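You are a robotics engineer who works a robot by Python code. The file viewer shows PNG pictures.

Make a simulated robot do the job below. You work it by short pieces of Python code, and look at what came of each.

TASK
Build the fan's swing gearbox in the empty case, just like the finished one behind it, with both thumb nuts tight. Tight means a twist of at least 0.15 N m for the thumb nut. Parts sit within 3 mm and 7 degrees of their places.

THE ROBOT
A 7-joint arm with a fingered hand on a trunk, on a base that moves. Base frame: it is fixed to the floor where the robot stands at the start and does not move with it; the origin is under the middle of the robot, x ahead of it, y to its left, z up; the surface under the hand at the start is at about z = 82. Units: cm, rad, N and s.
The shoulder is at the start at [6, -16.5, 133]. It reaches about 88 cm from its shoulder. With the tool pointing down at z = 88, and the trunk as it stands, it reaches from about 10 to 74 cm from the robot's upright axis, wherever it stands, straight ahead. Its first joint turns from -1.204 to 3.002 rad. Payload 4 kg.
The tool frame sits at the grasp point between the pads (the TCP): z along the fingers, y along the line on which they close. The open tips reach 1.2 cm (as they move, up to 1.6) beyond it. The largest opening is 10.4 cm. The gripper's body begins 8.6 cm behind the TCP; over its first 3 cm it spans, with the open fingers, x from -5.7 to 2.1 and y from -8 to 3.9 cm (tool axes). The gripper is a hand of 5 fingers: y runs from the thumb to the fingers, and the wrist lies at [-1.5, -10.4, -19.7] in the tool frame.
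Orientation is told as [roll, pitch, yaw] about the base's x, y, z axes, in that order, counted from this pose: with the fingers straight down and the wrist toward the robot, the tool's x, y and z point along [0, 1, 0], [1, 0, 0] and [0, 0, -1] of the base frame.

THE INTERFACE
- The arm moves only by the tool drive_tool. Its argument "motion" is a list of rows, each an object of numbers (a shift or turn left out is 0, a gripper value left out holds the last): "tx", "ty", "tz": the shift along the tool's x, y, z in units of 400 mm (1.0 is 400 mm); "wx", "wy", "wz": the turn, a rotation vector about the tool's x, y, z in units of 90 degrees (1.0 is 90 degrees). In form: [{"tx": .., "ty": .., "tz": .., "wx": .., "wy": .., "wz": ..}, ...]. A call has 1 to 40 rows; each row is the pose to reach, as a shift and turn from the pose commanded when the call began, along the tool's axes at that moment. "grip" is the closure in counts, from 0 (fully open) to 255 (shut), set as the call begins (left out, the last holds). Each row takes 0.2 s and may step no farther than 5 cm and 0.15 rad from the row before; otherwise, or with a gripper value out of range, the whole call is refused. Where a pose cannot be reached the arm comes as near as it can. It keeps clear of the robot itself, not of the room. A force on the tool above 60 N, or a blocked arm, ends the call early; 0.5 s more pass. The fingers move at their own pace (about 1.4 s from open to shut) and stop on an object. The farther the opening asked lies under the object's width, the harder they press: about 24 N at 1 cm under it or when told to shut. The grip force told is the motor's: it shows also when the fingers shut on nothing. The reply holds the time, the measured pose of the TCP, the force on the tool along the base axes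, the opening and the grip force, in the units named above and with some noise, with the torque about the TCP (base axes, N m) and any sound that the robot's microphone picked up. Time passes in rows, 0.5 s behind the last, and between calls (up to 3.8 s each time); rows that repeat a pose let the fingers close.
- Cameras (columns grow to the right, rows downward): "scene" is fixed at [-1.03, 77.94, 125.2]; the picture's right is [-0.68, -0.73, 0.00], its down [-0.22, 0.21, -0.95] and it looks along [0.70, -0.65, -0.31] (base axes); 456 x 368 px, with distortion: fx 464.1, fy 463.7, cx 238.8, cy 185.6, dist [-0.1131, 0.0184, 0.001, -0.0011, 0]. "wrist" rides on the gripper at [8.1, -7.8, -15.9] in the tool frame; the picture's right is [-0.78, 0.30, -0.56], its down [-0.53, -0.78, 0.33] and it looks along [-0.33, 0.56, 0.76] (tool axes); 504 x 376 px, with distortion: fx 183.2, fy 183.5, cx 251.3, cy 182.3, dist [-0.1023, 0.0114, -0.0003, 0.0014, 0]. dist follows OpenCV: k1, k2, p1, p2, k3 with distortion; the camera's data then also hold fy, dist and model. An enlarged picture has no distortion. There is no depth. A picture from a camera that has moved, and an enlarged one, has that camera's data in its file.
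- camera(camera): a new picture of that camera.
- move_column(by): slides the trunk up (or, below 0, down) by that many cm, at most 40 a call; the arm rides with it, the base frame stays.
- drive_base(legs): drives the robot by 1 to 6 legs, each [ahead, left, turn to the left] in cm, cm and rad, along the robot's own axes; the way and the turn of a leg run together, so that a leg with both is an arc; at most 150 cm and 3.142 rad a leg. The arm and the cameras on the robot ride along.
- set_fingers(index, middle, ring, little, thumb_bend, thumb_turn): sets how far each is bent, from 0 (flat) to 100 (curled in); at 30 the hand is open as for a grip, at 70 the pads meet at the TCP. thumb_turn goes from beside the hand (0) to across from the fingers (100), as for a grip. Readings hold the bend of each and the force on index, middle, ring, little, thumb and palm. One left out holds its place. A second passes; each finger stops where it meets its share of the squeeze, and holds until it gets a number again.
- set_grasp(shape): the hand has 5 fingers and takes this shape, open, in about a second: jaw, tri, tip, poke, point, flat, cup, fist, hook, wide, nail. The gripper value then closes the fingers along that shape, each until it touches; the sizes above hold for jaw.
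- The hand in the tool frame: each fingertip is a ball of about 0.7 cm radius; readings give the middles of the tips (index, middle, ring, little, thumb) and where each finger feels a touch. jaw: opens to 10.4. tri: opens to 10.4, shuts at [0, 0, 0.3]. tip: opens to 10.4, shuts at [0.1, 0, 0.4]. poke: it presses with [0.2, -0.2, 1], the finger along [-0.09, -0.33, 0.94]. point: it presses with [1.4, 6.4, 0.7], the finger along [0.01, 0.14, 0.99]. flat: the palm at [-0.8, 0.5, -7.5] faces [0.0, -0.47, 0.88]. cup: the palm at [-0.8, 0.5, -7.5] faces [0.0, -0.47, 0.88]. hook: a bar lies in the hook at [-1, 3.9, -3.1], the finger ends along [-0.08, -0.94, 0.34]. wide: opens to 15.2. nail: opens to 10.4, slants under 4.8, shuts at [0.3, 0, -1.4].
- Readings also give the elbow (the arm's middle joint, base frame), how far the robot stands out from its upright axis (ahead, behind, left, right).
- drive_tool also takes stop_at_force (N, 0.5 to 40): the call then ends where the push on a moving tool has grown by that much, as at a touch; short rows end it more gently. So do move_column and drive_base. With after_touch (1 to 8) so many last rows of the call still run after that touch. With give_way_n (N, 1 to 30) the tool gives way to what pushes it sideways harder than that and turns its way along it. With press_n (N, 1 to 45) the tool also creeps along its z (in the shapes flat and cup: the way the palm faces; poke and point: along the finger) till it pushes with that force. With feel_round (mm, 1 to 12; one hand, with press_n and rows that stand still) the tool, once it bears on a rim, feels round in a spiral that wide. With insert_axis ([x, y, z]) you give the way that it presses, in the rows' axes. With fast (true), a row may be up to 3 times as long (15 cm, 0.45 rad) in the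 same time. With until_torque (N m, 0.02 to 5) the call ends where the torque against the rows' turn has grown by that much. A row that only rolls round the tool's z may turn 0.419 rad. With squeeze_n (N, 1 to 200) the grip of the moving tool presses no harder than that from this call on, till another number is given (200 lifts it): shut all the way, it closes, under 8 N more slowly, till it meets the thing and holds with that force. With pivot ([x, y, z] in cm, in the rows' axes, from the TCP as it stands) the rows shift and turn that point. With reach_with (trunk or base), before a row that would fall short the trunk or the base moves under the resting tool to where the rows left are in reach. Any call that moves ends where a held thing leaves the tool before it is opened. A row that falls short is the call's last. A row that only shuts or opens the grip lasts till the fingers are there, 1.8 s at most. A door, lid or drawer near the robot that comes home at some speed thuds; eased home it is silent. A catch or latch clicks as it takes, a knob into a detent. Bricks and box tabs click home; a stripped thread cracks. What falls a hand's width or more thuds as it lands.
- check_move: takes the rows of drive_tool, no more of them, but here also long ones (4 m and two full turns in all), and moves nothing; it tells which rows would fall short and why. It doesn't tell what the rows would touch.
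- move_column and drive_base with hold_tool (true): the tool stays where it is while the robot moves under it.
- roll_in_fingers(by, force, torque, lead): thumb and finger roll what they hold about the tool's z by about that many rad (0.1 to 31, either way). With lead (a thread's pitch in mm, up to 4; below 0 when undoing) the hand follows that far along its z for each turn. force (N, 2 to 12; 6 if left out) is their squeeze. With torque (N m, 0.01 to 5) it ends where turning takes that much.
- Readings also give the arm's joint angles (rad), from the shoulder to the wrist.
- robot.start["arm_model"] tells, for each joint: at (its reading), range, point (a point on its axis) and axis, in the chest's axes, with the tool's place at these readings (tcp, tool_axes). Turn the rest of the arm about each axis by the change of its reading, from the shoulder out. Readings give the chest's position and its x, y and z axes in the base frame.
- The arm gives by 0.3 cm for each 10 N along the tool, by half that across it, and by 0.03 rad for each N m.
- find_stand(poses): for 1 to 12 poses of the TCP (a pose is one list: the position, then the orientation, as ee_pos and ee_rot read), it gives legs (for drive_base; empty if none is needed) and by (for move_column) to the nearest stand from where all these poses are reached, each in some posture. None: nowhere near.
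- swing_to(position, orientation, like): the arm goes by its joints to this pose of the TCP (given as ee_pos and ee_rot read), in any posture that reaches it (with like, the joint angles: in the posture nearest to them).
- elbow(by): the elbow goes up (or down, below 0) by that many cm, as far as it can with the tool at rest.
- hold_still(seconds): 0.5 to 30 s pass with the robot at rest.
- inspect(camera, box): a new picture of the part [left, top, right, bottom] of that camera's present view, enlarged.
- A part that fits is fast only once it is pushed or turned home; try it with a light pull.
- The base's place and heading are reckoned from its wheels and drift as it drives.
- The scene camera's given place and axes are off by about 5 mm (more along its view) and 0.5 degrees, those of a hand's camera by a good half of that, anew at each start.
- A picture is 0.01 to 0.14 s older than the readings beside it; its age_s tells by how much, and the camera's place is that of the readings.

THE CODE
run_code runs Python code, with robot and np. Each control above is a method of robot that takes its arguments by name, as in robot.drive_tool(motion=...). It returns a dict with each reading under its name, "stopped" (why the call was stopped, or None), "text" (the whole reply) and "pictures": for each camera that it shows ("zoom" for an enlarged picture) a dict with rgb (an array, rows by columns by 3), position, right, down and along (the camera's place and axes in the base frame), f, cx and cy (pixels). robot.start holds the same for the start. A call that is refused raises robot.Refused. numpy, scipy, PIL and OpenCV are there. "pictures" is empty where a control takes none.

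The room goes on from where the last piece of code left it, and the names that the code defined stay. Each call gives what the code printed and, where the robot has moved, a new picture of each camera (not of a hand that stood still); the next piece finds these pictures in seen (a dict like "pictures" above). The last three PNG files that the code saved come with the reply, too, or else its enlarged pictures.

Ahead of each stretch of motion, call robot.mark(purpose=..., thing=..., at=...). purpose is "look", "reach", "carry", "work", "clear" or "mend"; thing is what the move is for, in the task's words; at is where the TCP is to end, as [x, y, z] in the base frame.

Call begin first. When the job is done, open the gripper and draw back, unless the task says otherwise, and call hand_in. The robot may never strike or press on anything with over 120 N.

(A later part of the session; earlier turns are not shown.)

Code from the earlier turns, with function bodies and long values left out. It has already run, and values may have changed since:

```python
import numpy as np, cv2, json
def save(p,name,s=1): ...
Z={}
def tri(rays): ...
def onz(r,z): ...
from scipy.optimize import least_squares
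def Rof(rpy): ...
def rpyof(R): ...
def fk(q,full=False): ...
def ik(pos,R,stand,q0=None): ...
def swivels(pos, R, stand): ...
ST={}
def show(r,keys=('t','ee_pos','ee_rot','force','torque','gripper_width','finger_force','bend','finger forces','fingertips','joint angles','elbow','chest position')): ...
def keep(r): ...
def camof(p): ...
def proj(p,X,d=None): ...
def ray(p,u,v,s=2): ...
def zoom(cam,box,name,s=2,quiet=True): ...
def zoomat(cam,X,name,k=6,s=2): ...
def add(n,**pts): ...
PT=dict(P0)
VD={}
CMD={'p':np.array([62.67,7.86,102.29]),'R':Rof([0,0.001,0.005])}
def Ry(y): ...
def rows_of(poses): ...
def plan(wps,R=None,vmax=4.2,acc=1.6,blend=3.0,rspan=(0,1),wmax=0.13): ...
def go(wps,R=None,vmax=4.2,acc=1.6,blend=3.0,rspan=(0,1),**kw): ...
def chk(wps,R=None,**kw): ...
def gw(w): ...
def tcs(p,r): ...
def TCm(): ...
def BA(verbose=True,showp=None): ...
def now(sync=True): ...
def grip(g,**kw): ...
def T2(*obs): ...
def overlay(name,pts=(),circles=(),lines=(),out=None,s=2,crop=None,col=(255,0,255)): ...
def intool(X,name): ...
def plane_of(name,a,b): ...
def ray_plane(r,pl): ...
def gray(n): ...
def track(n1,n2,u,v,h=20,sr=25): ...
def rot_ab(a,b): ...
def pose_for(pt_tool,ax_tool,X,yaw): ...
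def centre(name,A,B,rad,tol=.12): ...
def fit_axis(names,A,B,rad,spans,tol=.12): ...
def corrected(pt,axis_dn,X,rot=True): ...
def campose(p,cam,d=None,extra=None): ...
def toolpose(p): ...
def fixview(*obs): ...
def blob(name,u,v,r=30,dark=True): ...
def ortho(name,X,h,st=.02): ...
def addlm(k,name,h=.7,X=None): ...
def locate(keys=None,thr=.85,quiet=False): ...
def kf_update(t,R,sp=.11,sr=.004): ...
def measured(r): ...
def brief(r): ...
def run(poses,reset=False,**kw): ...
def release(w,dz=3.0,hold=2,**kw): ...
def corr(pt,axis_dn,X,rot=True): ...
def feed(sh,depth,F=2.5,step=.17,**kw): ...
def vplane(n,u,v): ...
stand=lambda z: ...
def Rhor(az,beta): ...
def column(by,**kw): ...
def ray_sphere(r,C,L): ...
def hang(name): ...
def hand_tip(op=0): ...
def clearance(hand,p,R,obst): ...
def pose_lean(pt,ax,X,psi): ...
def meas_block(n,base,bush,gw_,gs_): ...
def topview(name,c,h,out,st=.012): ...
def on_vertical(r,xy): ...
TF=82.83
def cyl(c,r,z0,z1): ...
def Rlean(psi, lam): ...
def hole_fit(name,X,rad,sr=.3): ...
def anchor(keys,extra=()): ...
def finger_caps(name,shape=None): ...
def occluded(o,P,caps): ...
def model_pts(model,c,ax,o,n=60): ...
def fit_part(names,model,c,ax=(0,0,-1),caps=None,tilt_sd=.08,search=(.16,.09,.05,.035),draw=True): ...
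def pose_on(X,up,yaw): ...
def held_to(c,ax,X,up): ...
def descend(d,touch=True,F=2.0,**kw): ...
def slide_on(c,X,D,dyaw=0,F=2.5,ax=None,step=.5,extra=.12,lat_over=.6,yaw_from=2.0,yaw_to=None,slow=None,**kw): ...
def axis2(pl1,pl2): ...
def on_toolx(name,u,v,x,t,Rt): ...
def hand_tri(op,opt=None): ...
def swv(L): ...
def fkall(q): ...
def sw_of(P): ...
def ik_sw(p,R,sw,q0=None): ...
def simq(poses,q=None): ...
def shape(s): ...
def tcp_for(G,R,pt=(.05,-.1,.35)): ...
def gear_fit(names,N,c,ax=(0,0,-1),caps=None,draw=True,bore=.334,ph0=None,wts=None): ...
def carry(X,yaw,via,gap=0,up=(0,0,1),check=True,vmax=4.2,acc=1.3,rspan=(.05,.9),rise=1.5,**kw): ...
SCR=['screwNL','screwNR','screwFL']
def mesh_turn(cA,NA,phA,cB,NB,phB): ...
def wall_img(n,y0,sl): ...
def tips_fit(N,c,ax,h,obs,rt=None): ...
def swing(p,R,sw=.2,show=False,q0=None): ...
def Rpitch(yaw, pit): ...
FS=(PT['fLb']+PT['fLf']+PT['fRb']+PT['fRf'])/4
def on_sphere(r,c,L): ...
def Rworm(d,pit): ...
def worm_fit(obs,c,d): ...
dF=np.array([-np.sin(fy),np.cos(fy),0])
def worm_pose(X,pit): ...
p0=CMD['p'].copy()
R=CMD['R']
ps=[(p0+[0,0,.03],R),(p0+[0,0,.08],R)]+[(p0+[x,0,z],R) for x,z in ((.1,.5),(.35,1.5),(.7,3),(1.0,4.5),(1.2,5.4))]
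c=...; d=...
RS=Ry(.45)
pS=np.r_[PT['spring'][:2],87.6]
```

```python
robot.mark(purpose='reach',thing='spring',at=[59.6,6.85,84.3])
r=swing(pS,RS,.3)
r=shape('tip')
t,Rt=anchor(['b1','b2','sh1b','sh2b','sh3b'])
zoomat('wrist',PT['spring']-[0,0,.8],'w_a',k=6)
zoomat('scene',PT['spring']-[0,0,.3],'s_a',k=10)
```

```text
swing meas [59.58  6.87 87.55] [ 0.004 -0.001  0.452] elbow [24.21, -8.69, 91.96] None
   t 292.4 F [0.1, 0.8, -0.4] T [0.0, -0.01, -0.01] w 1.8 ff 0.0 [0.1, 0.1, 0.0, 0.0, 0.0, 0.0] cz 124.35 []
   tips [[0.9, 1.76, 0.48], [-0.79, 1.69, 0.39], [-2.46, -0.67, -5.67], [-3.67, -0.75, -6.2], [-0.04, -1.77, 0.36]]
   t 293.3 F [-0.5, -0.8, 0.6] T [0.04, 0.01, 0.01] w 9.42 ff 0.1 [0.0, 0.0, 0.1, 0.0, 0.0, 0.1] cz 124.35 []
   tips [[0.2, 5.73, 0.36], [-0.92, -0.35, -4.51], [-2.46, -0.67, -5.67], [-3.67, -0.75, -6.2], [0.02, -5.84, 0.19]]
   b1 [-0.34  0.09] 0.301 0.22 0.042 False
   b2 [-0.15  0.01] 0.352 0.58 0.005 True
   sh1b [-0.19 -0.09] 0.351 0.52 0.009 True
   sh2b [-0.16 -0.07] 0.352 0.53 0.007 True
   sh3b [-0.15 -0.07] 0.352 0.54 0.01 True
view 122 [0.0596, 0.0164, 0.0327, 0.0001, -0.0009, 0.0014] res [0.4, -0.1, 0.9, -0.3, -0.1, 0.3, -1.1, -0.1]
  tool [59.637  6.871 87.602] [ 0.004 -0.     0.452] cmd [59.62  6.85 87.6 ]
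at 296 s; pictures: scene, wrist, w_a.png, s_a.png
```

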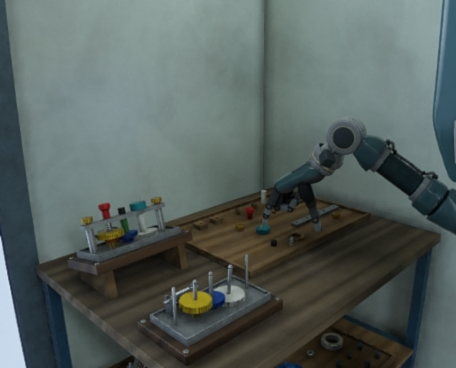

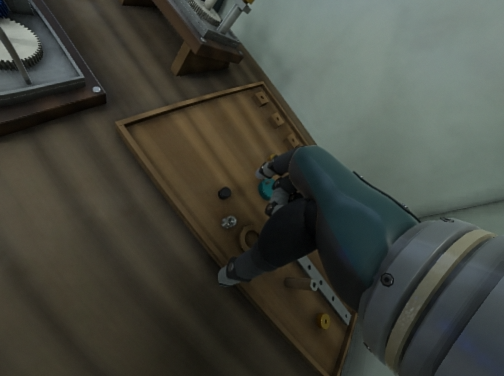

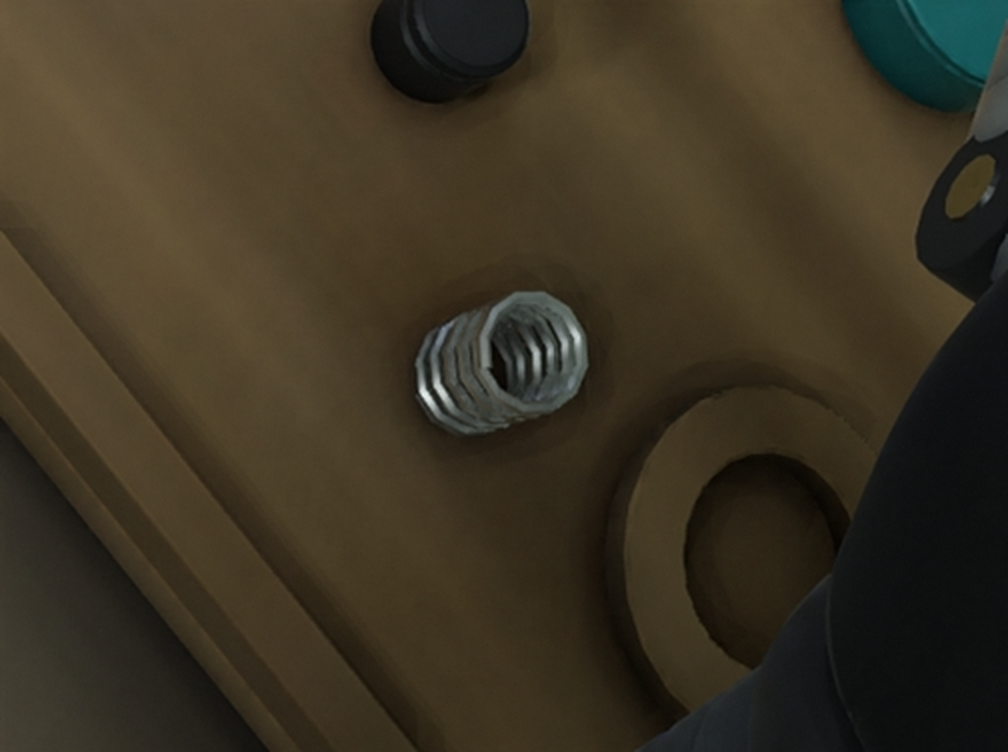

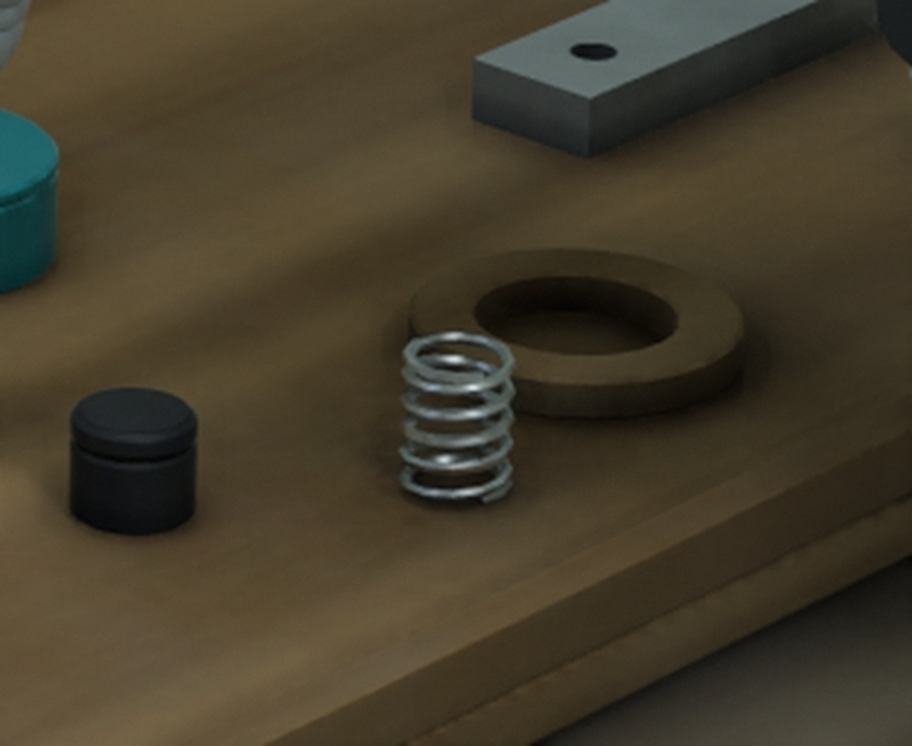

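```python
A,e1=T2(('w_a',534,353),('s_a',458,356));B,e2=T2(('w_a',466,378),('s_a',456,478));print(A,e1,B,e2)
PT['spring']=np.r_[(A[:2]*2+B[:2])/3,A[2]+.04]
G=np.r_[PT['spring'][:2],TF+1.08];pg=tcp_for(G,RS,(.05,-.1,.35));d=pg-t;print(d)
def come_down(d,w,F=1.8,gain=.85,**kw):
    p0=CMD['p'].copy();D=-d[2];lat=np.array(d)*[gain,gain,0]
    zs=[z for z in (.15,.45,.85,1.3,1.8,2.3,2.8,3.3,3.8,4.3,4.8) if z<D-.5]+[D-.35,D-.12,D]
    return run([(p0+lat*min(1,z/1.2)-[0,0,z],CMD['R']) for z in zs],grip=gw(w),squeeze_n=20,stop_at_force=F,**kw)
r=come_down(d,2.1)
t,Rt=anchor(['b1','b2','sh1b','sh2b','sh3b']);print('in tool',Rt.T@(G-t))
zoomat('wrist',G,'w_a',k=6)
zoomat('scene',G,'s_a',k=10)
```

```text
[59.522  6.969 84.387] [0.001 0.001] [59.488  6.979 82.941] [0.001 0.001]
[-0.014  0.099 -3.342]
aim [59.61  6.93 84.26] [0.   0.   0.45] | meas [59.51  6.99 84.07] [0.004 0.    0.451] | cmd [59.57  6.96 84.19]
   t 300.0 F [0.0, -0.3, 0.0] T [-0.01, 0.01, 0.05] w 2.08 ff 0.1 [0.0, 0.1, 0.0, 0.0, 0.1, 0.1] cz 124.35 []
   tips [[0.14, 1.74, 0.44], [-0.92, -0.35, -4.69], [-2.51, -0.68, -5.43], [-3.67, -0.75, -6.2], [0.04, -1.77, 0.24]]
   b1 [0.06 0.29] 0.315 0.25 0.048 False
   b2 [ 0.25 -0.32] 0.335 0.12 0.052 False
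   sh1b [-0.46 -0.12] 0.35 0.15 0.014 False
   sh2b [-0.46 -0.07] 0.348 0.15 0.012 False
   sh3b [-0.45 -0.02] 0.349 0.21 0.01 False
  tool [59.499  6.965 84.034] [0.005 0.    0.452] cmd [59.572  6.956 84.191]
in tool [0.001 0.014 0.124]
at 300 s; pictures: scene, wrist, w_a.png, s_a.png
```

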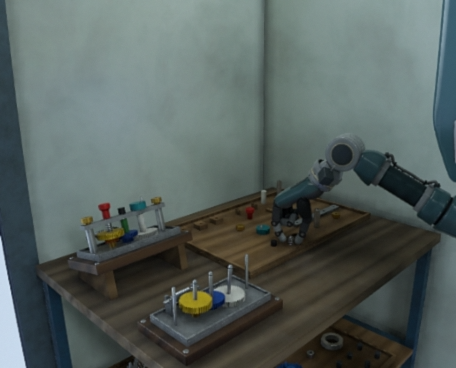

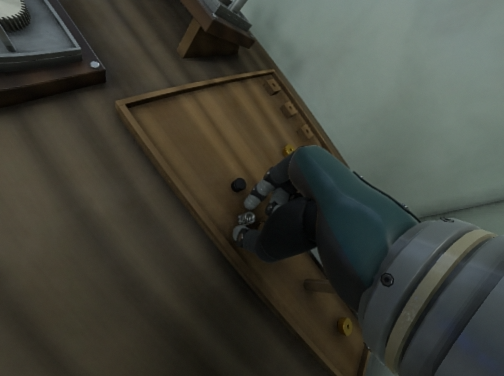

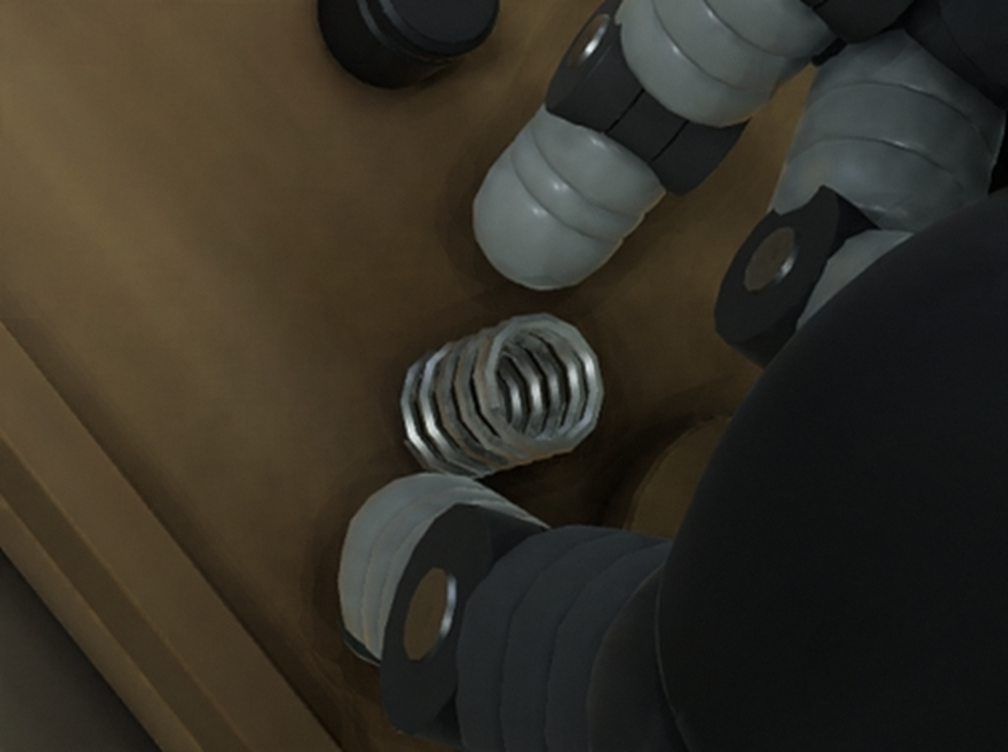

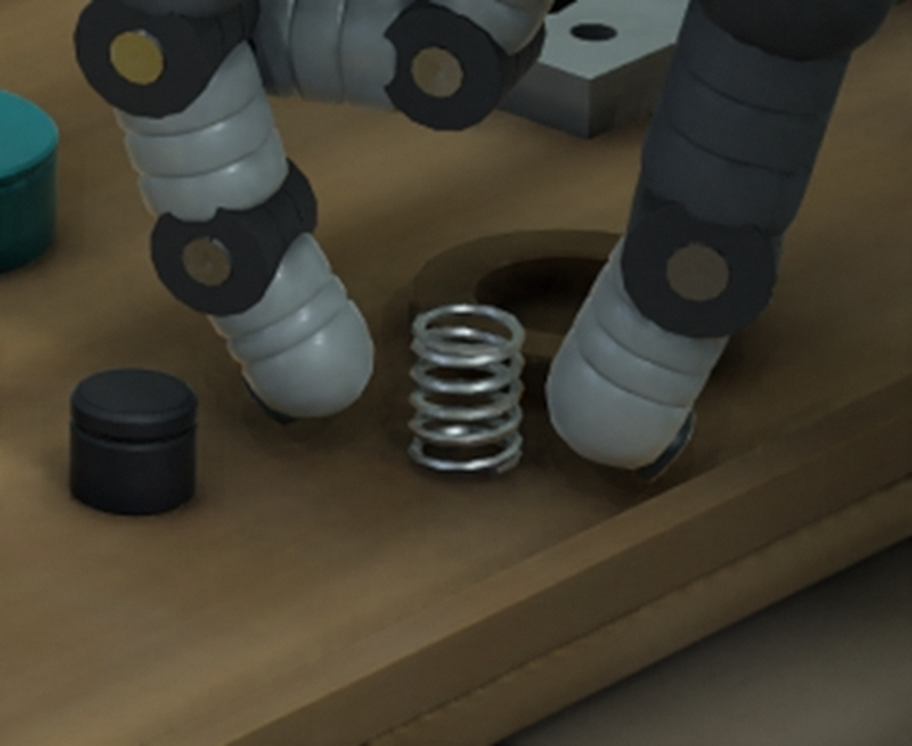

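```python
fixview(('w_a',A,542,383),('w_a',B,460,412))
bi,e1=T2(('w_a',544,219),('s_a',312,358));bt,e2=T2(('w_a',431,565),('s_a',617,398));t,Rt=toolpose(Z['w_a'])
print(t,'index',Rt.T@(bi-t),e1,'thumb',Rt.T@(bt-t),e2,'spring',Rt.T@(np.r_[A[:2],83.8]-t))
def showtips(name,out):
    t,R=toolpose(Z['w_a']);T=np.array(ST['fingertips']);o,_=campose(Z[name],Z[name]['cam'])
    overlay(name,circles=[(t+R@T[i],r,t+R@T[i]-o) for i,r in ((0,.62),(4,.73))],out=out)
showtips('w_a','o1.png');showtips('s_a','o2.png')
```

```text
view 123 [0.0598, 0.1497, 0.0902, 0.003, -0.0, 0.0019] res [3.8, -1.6, -4.0, 1.2]
[59.566  7.183 84.113] index [0.185 1.418 0.082] [0.003 0.003] thumb [ 0.154 -1.98   0.007] [0.037 0.037] spring [-0.175 -0.134  0.312]
at 300 s; pictures: o1.png, o2.png
```

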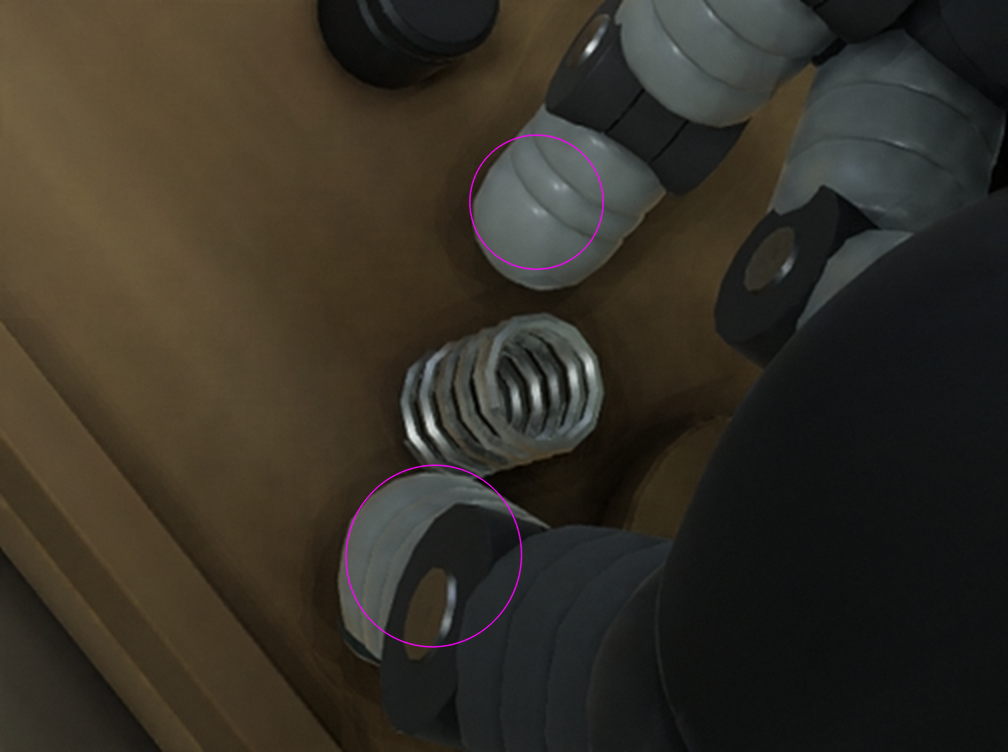

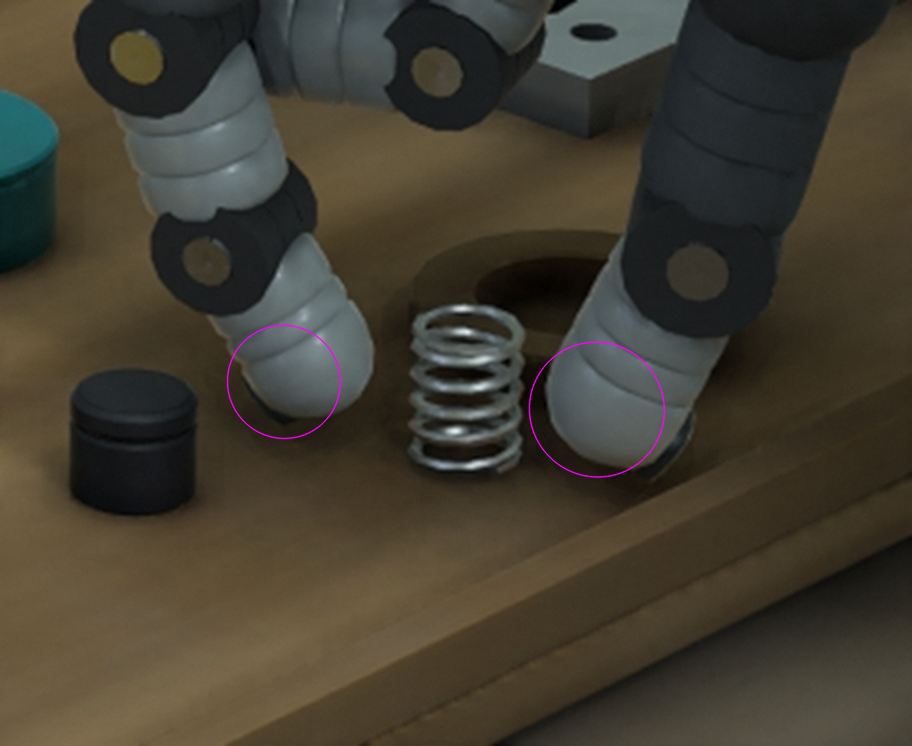

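```python
def joint(wn,sn,balls,pts,X0,zfix=None):
    """balls: (tip index, wrist uv, scene uv); pts: (height over X or None, wrist uv, scene uv) on one vertical"""
    v=Z[wn]['view'];VD[v]=np.zeros(6);t0,R0_=toolpose(Z[wn]);T=np.array(ST['fingertips']);Bt=[]
    for i,w,s in balls:
        zt=(T[i][2]+{0:.41,1:.41,4:.3}[i])/2;Bt.append(R0_.T@(ray_plane(ray(Z[wn],*w),(t0+R0_[:,2]*zt,R0_[:,2]))-t0))
    def res(x):
        VD[v]=np.r_[x[:3],0,0,0];o=[x[:3]/.15,(x[3:5]-X0[:2])/.3]
        for b,(i,w,s) in zip(Bt,balls): o.append((2*proj(Z[sn],t0+x[:3]+R0_@b)-s)/3)
        for j,(z,w,s) in enumerate(pts):
            P=np.r_[x[3:5],x[5+j]];o.append([(x[5+j]-z)/.06]);
            if w: o.append((2*proj(Z[wn],P)-w)/2)
            if s: o.append((2*proj(Z[sn],P)-s)/2)
        return np.concatenate(o)
    f=least_squares(res,np.r_[0,0,0,X0[:2],[p[0] for p in pts]]);x=f.x;res(x);t=t0+x[:3]
    mid=(Bt[0]+Bt[-1])/2;zc=(t+R0_@mid)[2];P=R0_.T@(np.r_[x[3:5],zc]-t)
    print('  tool',t.round(2),'part',x[3:].round(2),'balls',np.round(Bt,2).tolist(),'part in tool',P.round(2),'contact z',zc.round(2),'rms',np.sqrt(np.mean(f.fun**2)).round(2));return t,R0_,x[3:],P,Bt
t,Rt,xs,P,Bt=joint('w_a','s_a',[(0,(544,219),(312,358)),(4,(431,565),(617,398))],[(84.39,(542,383),(468,327)),(82.92,(460,412),(465,449))],A)
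```

```text
tool [59.58  6.95 84.24] part [59.6   6.71 84.38 82.95] balls [[0.02, 1.62, 0.43], [0.02, -1.84, 0.27]] part in tool [-0.23 -0.09  0.35] contact z 83.89 rms 0.64
at 300 s; pictures: none, as the robot has not moved
```

```python
p0=CMD['p'].copy();R=CMD['R'];sh=R@[-.25,0,0]
r=run([(p0+sh*.6,R),(p0+sh,R)])
G=np.r_[xs[:2],83.9]
zoomat('wrist',G,'w_a',k=6)
zoomat('scene',G,'s_a',k=10)
```

```text
aim [59.68  6.73 84.19] [0.002 0.    0.45 ] | meas [59.58  6.76 84.36] [ 0.005 -0.001  0.45 ] | cmd [59.68  6.73 84.19]
   t 300.6 F [0.3, 0.8, 0.5] T [-0.03, -0.01, -0.03] w 2.08 ff 0.1 [0.1, 0.0, 0.0, 0.0, 0.0, 0.1] cz 124.33 []
   tips [[0.14, 1.74, 0.44], [-0.92, -0.35, -4.69], [-2.51, -0.68, -5.43], [-3.67, -0.75, -6.2], [0.04, -1.77, 0.24]]
at 301 s; pictures: scene, wrist, w_a.png, s_a.png
```

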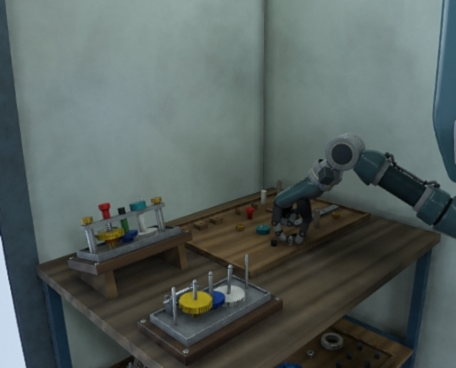

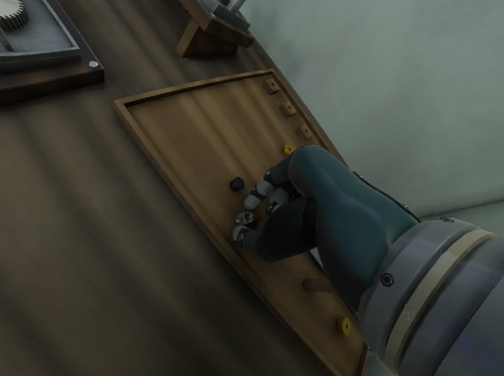

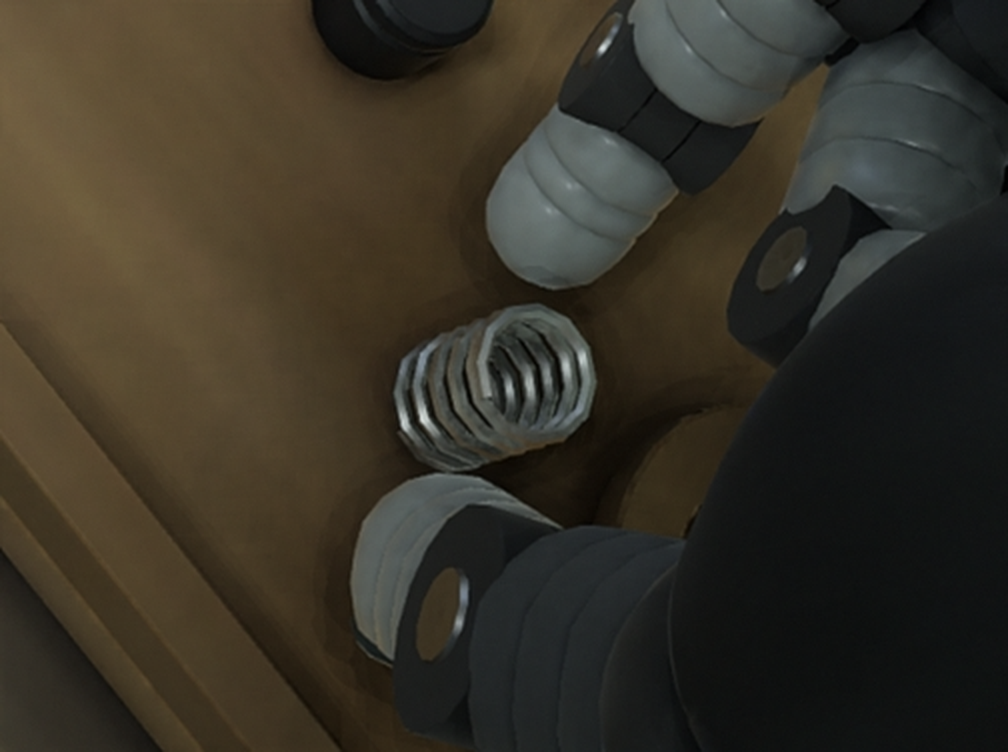

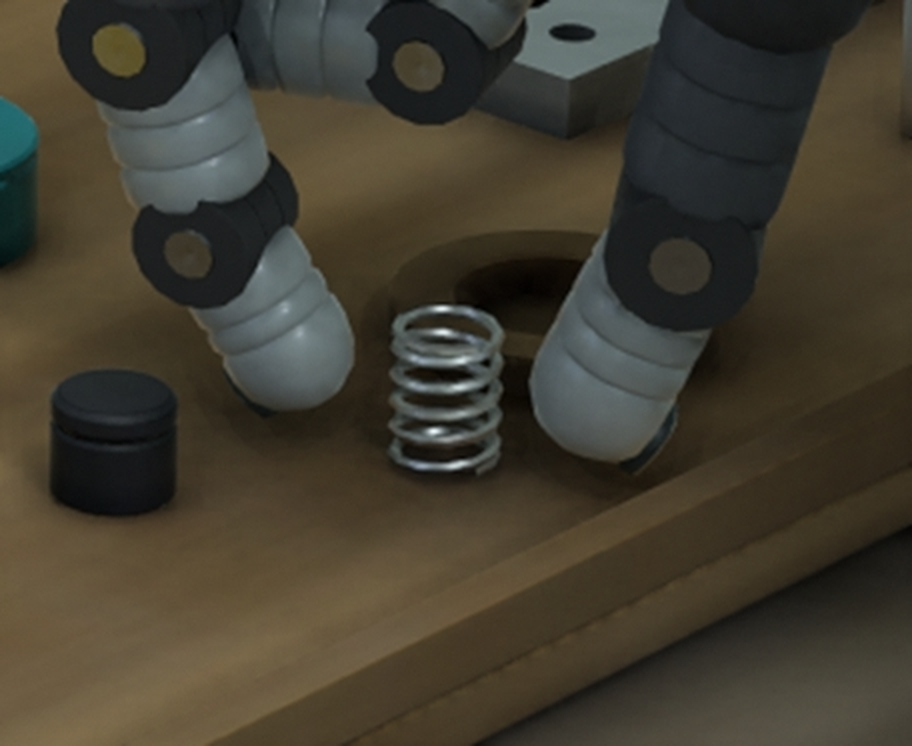

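```python
p0=CMD['p'].copy();R=CMD['R']
r=run([(p0+R@[-.04,0,0],R)]*6,grip=255,squeeze_n=3)
if min(r['finger forces'][0],r['finger forces'][4])>1.2:
    robot.mark(purpose='carry',thing='spring',at=[49.3,40.4,93])
    p0=CMD['p'].copy()
    r=run([(p0+[0,0,z],R) for z in (.15,.6,1.3,2.1,2.6)])
c=CMD['p']+[0,0,-.3]
zoomat('wrist',c,'w_a',k=6)
zoomat('scene',c,'s_a',k=10)
```

```text
aim [59.7   6.7  84.19] [0.002 0.    0.45 ] | meas [59.63  6.71 84.33] [ 0.005 -0.002  0.45 ] | cmd [59.7   6.7  84.19]
   t 302.6 F [0.2, 0.0, 0.5] T [0.01, 0.0, -0.01] w 0.91 ff 2.7 [3.7, 0.0, 0.1, 0.1, 3.3, 0.0] cz 124.33 ['mean force: [0.26, 0.03, 0.4]', 'touch: [[0.07, 0.83, 0.37], -, -, -, [-0.05, -0.52, 0.22]]']
   tips [[0.06, 1.38, 0.41], [-0.78, -0.33, -5.23], [-2.5, -0.75, -5.98], [-3.67, -0.68, -6.6], [-0.01, -1.08, 0.29]]
aim [59.7   6.7  86.79] [0.002 0.    0.45 ] | meas [59.74  6.8  86.91] [ 0.004 -0.002  0.451] | cmd [59.71  6.72 86.82]
   t 304.1 F [-0.7, 0.7, -0.3] T [-0.03, -0.07, -0.01] w 0.9 ff 3.0 [3.3, 0.1, 0.1, 0.1, 3.4, 0.0] cz 124.33 ['touch: [[0.04, 0.8, 0.43], -, -, -, [-0.08, -0.54, 0.31]]']
   tips [[0.06, 1.38, 0.41], [-0.78, -0.33, -5.23], [-2.5, -0.75, -5.98], [-3.67, -0.68, -6.6], [-0.01, -1.08, 0.29]]
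at 304 s; pictures: scene, wrist, w_a.png, s_a.png
```

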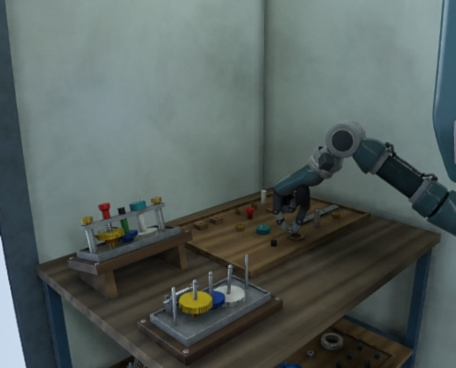

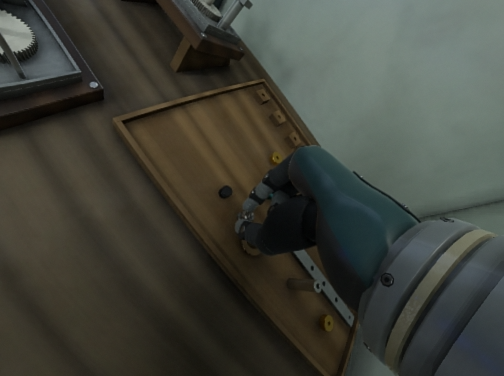

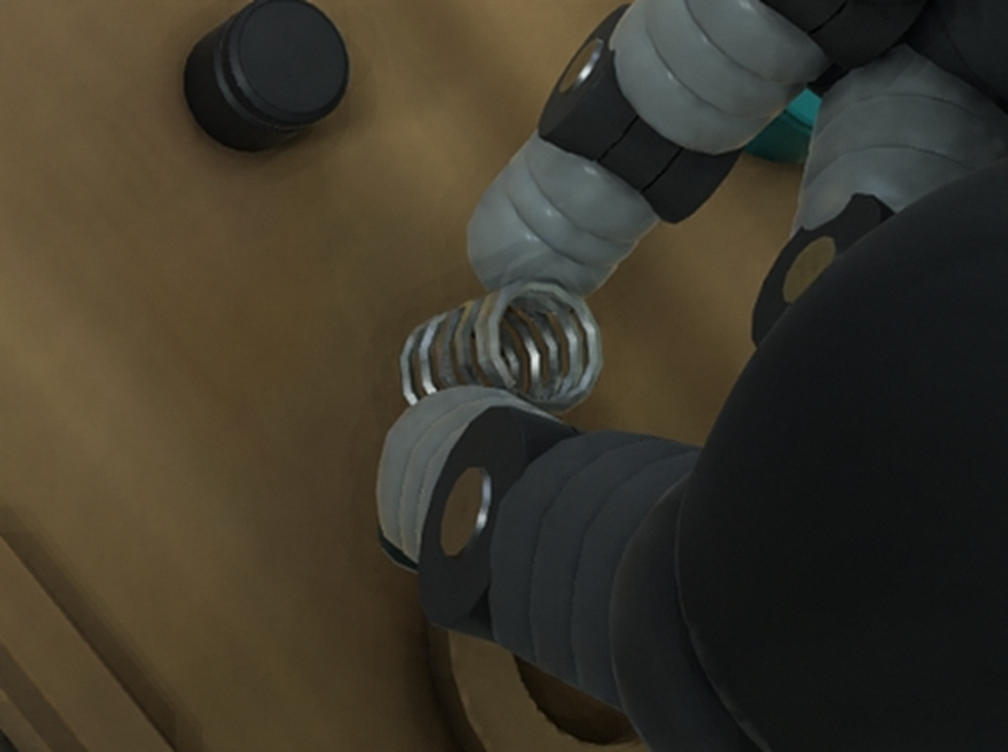

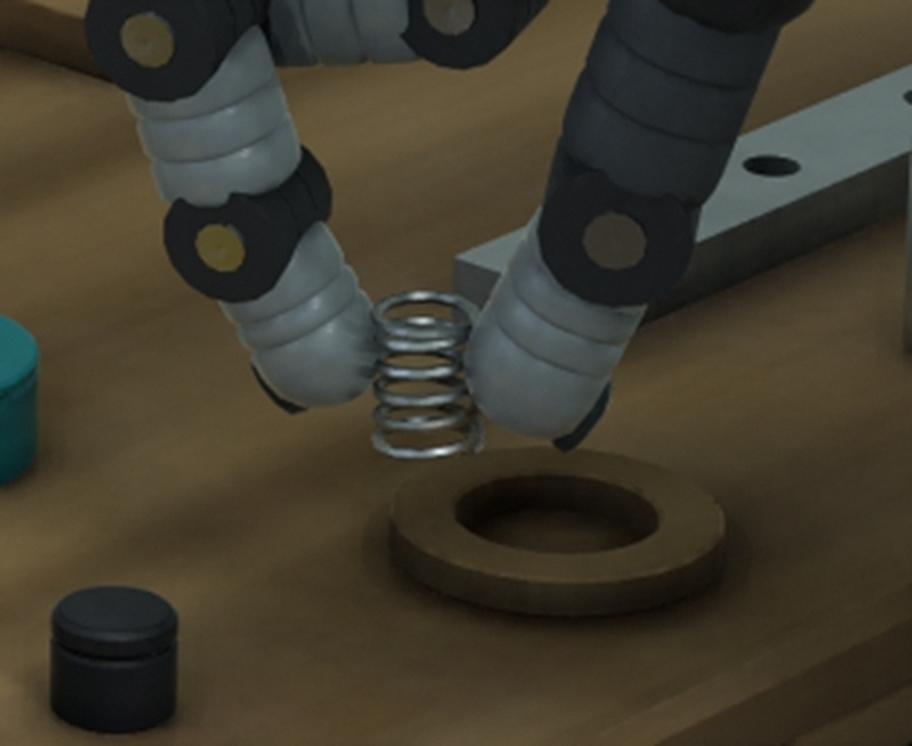

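```python
HELD=dict(c=np.array([-.02,.14,-.15]),ax=np.array([0,0,1.]),h=1.55)
h1t=PT['h1']+[-.27,.07,0]
r=carry(h1t,.75,[[58.8,11,92],[53.5,29,94.8]],gap=7.0,check=False,rspan=(.1,.9),vmax=3.8,acc=1.2);print(r['elbow'])
t,Rt=locate(SCR,thr=.8)
c=t+Rt@HELD['c']
zoomat('wrist',c+[0,0,-1],'w_a',k=6)
zoomat('scene',c+[0,0,-1.3],'s_a',k=10)
```

```text
rows 14 elbow y min -8.7 z min 92.0 q end [ 0.34 -0.27 -0.91  1.84 -0.03 -1.62  0.21]
aim [49.06 40.37 92.99] [0.   0.   0.75] | meas [49.21 40.28 92.96] [ 0.    -0.002  0.752] | cmd [49.12 40.34 92.98]
   t 307.8 F [-0.5, -0.1, -0.9] T [-0.01, 0.02, -0.04] w 0.9 ff 3.3 [3.2, 0.1, 0.1, 0.0, 3.1, 0.1] cz 124.31 ['touch: [[0.07, 0.77, 0.41], -, -, -, [0.1, -0.49, 0.32]]']
   tips [[0.06, 1.38, 0.41], [-0.78, -0.33, -5.23], [-2.5, -0.75, -5.98], [-3.67, -0.68, -6.6], [-0.01, -1.08, 0.29]]
[41.71, 2.2, 100.79]
  used ['screwNL', 'screwNR', 'screwFL'] view 127 [-0.0386, 0.0117, -0.06, 0.0004, 0.0017, 0.0011] res [-0.1, 0.1, -0.0, -0.2, -0.1, 0.1]
  tool [49.122 40.284 92.947] [ 0.001 -0.001  0.752]
at 308 s; pictures: scene, wrist, w_a.png, s_a.png
```

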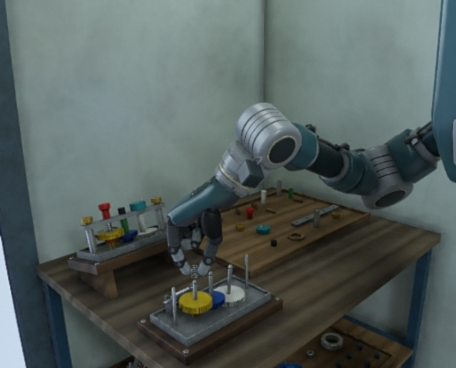

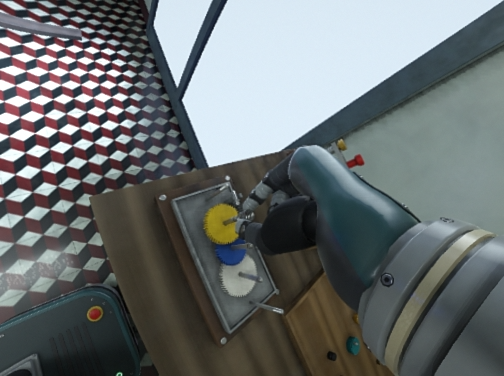

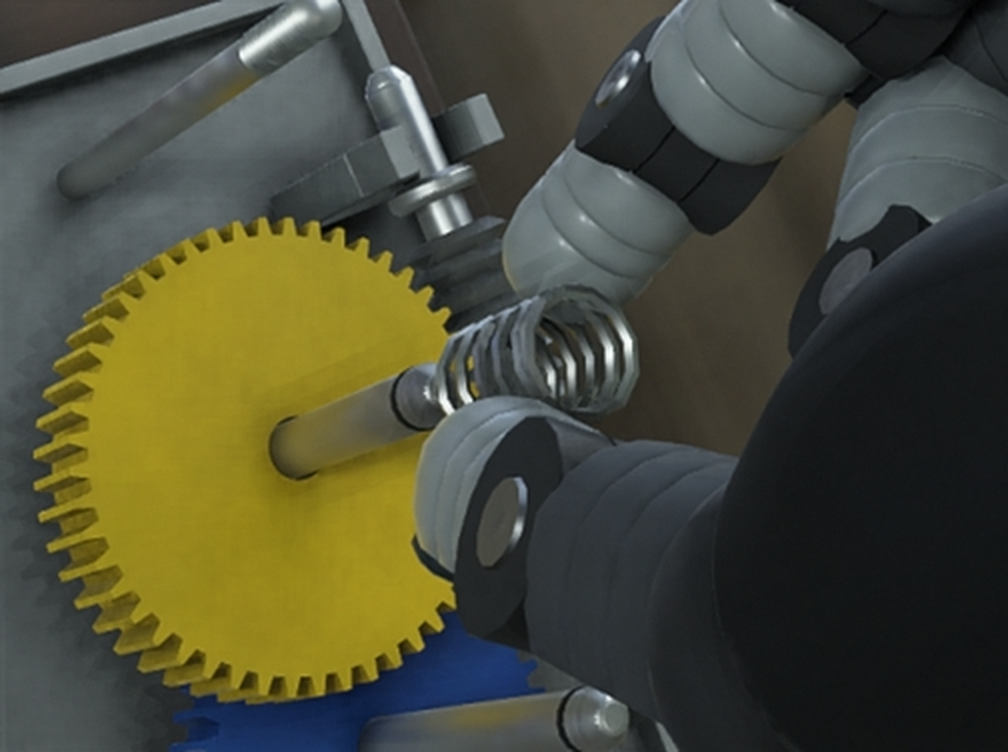

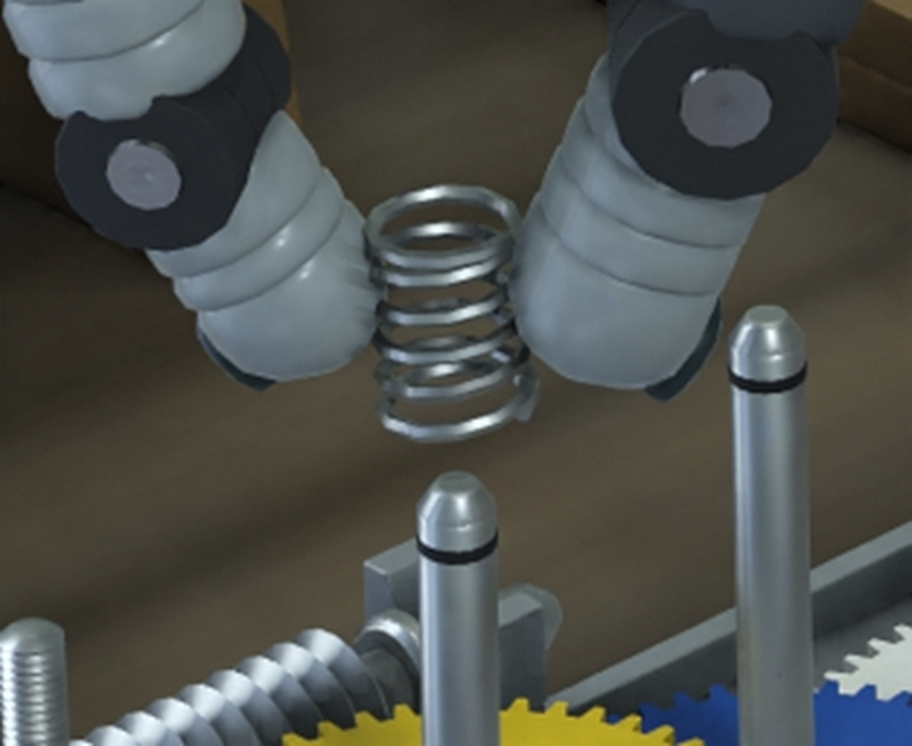

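```python
A,e1=T2(('w_a',580,350),('s_a',444,225));B,e2=T2(('w_a',492,381),('s_a',459,402));g,e3=T2(('w_a',413,399),('s_a',457,541))
print(A-PT['h1'],e1,B-PT['h1'],e2,g-PT['h1'],e3);ax=(B-A)/np.linalg.norm(B-A);print(ax,Rt.T@ax)
print('h2',T2(('w_a',613,718),('s_a',767,314))[0]-PT['h2'])
```

```text
[-0.137 -0.028  8.381] [0.001 0.001] [-0.189 -0.036  6.924] [0.033 0.033] [-0.345  0.094  5.83 ] [0.013 0.013]
[-0.036 -0.005 -0.999] [ 0.019 -0.03   0.999]
h2 [-0.008 -0.045  6.32 ]
at 308 s; pictures: none, as the robot has not moved
```

```python
HELD['c']=Rt.T@(A-t);HELD['ax']=Rt.T@ax
p0=CMD['p'].copy();R=CMD['R'];l1=np.array([-.11,.09,0]);l2=np.array([.25,-.02,0]);D=6.924-.05-2.99
ps=[(p0+l1*f-[0,0,z],R) for f,z in ((.7,.12),(1,.35),(1,.65),(1,.95),(1,1.3))]+[(p0+l1+(l2-l1)*f-[0,0,z],R) for f,z in ((.15,1.75),(.35,2.2),(.55,2.65),(.75,3.1),(.9,3.5),(1,D-.12),(1,D))]
r=run(ps,stop_at_force=1.6)
t,Rt=locate(SCR,thr=.8)
c=t+Rt@HELD['c'];print(c-PT['h1'])
zoomat('wrist',c+[0,0,0],'w_a',k=6)
zoomat('scene',c+[0,0,0],'s_a',k=8)
```

```text
aim [49.37 40.32 89.1 ] [ 0.   -0.    0.75] | meas [49.33 40.33 89.14] [ 0.001 -0.002  0.752] | cmd [49.35 40.32 89.11]
   t 310.7 F [-0.3, -0.1, 0.2] T [0.02, 0.0, 0.0] w 0.9 ff 2.9 [3.1, 0.0, 0.0, 0.0, 3.2, 0.1] cz 124.31 ['touch: [[0.07, 0.83, 0.39], -, -, -, [0.14, -0.52, 0.26]]']
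   tips [[0.06, 1.38, 0.41], [-0.78, -0.33, -5.23], [-2.5, -0.75, -5.98], [-3.67, -0.68, -6.6], [-0.01, -1.08, 0.29]]
  used ['screwNL', 'screwNR', 'screwFL'] view 128 [-0.013, -0.0301, -0.0579, -0.0009, 0.001, 0.0009] res [-0.1, 0.1, 0.1, -0.2, -0.0, 0.2]
  tool [49.305 40.298 89.095] [ 0.    -0.     0.752]
[ 0.046 -0.015  4.528]
at 311 s; pictures: scene, wrist, w_a.png, s_a.png
```

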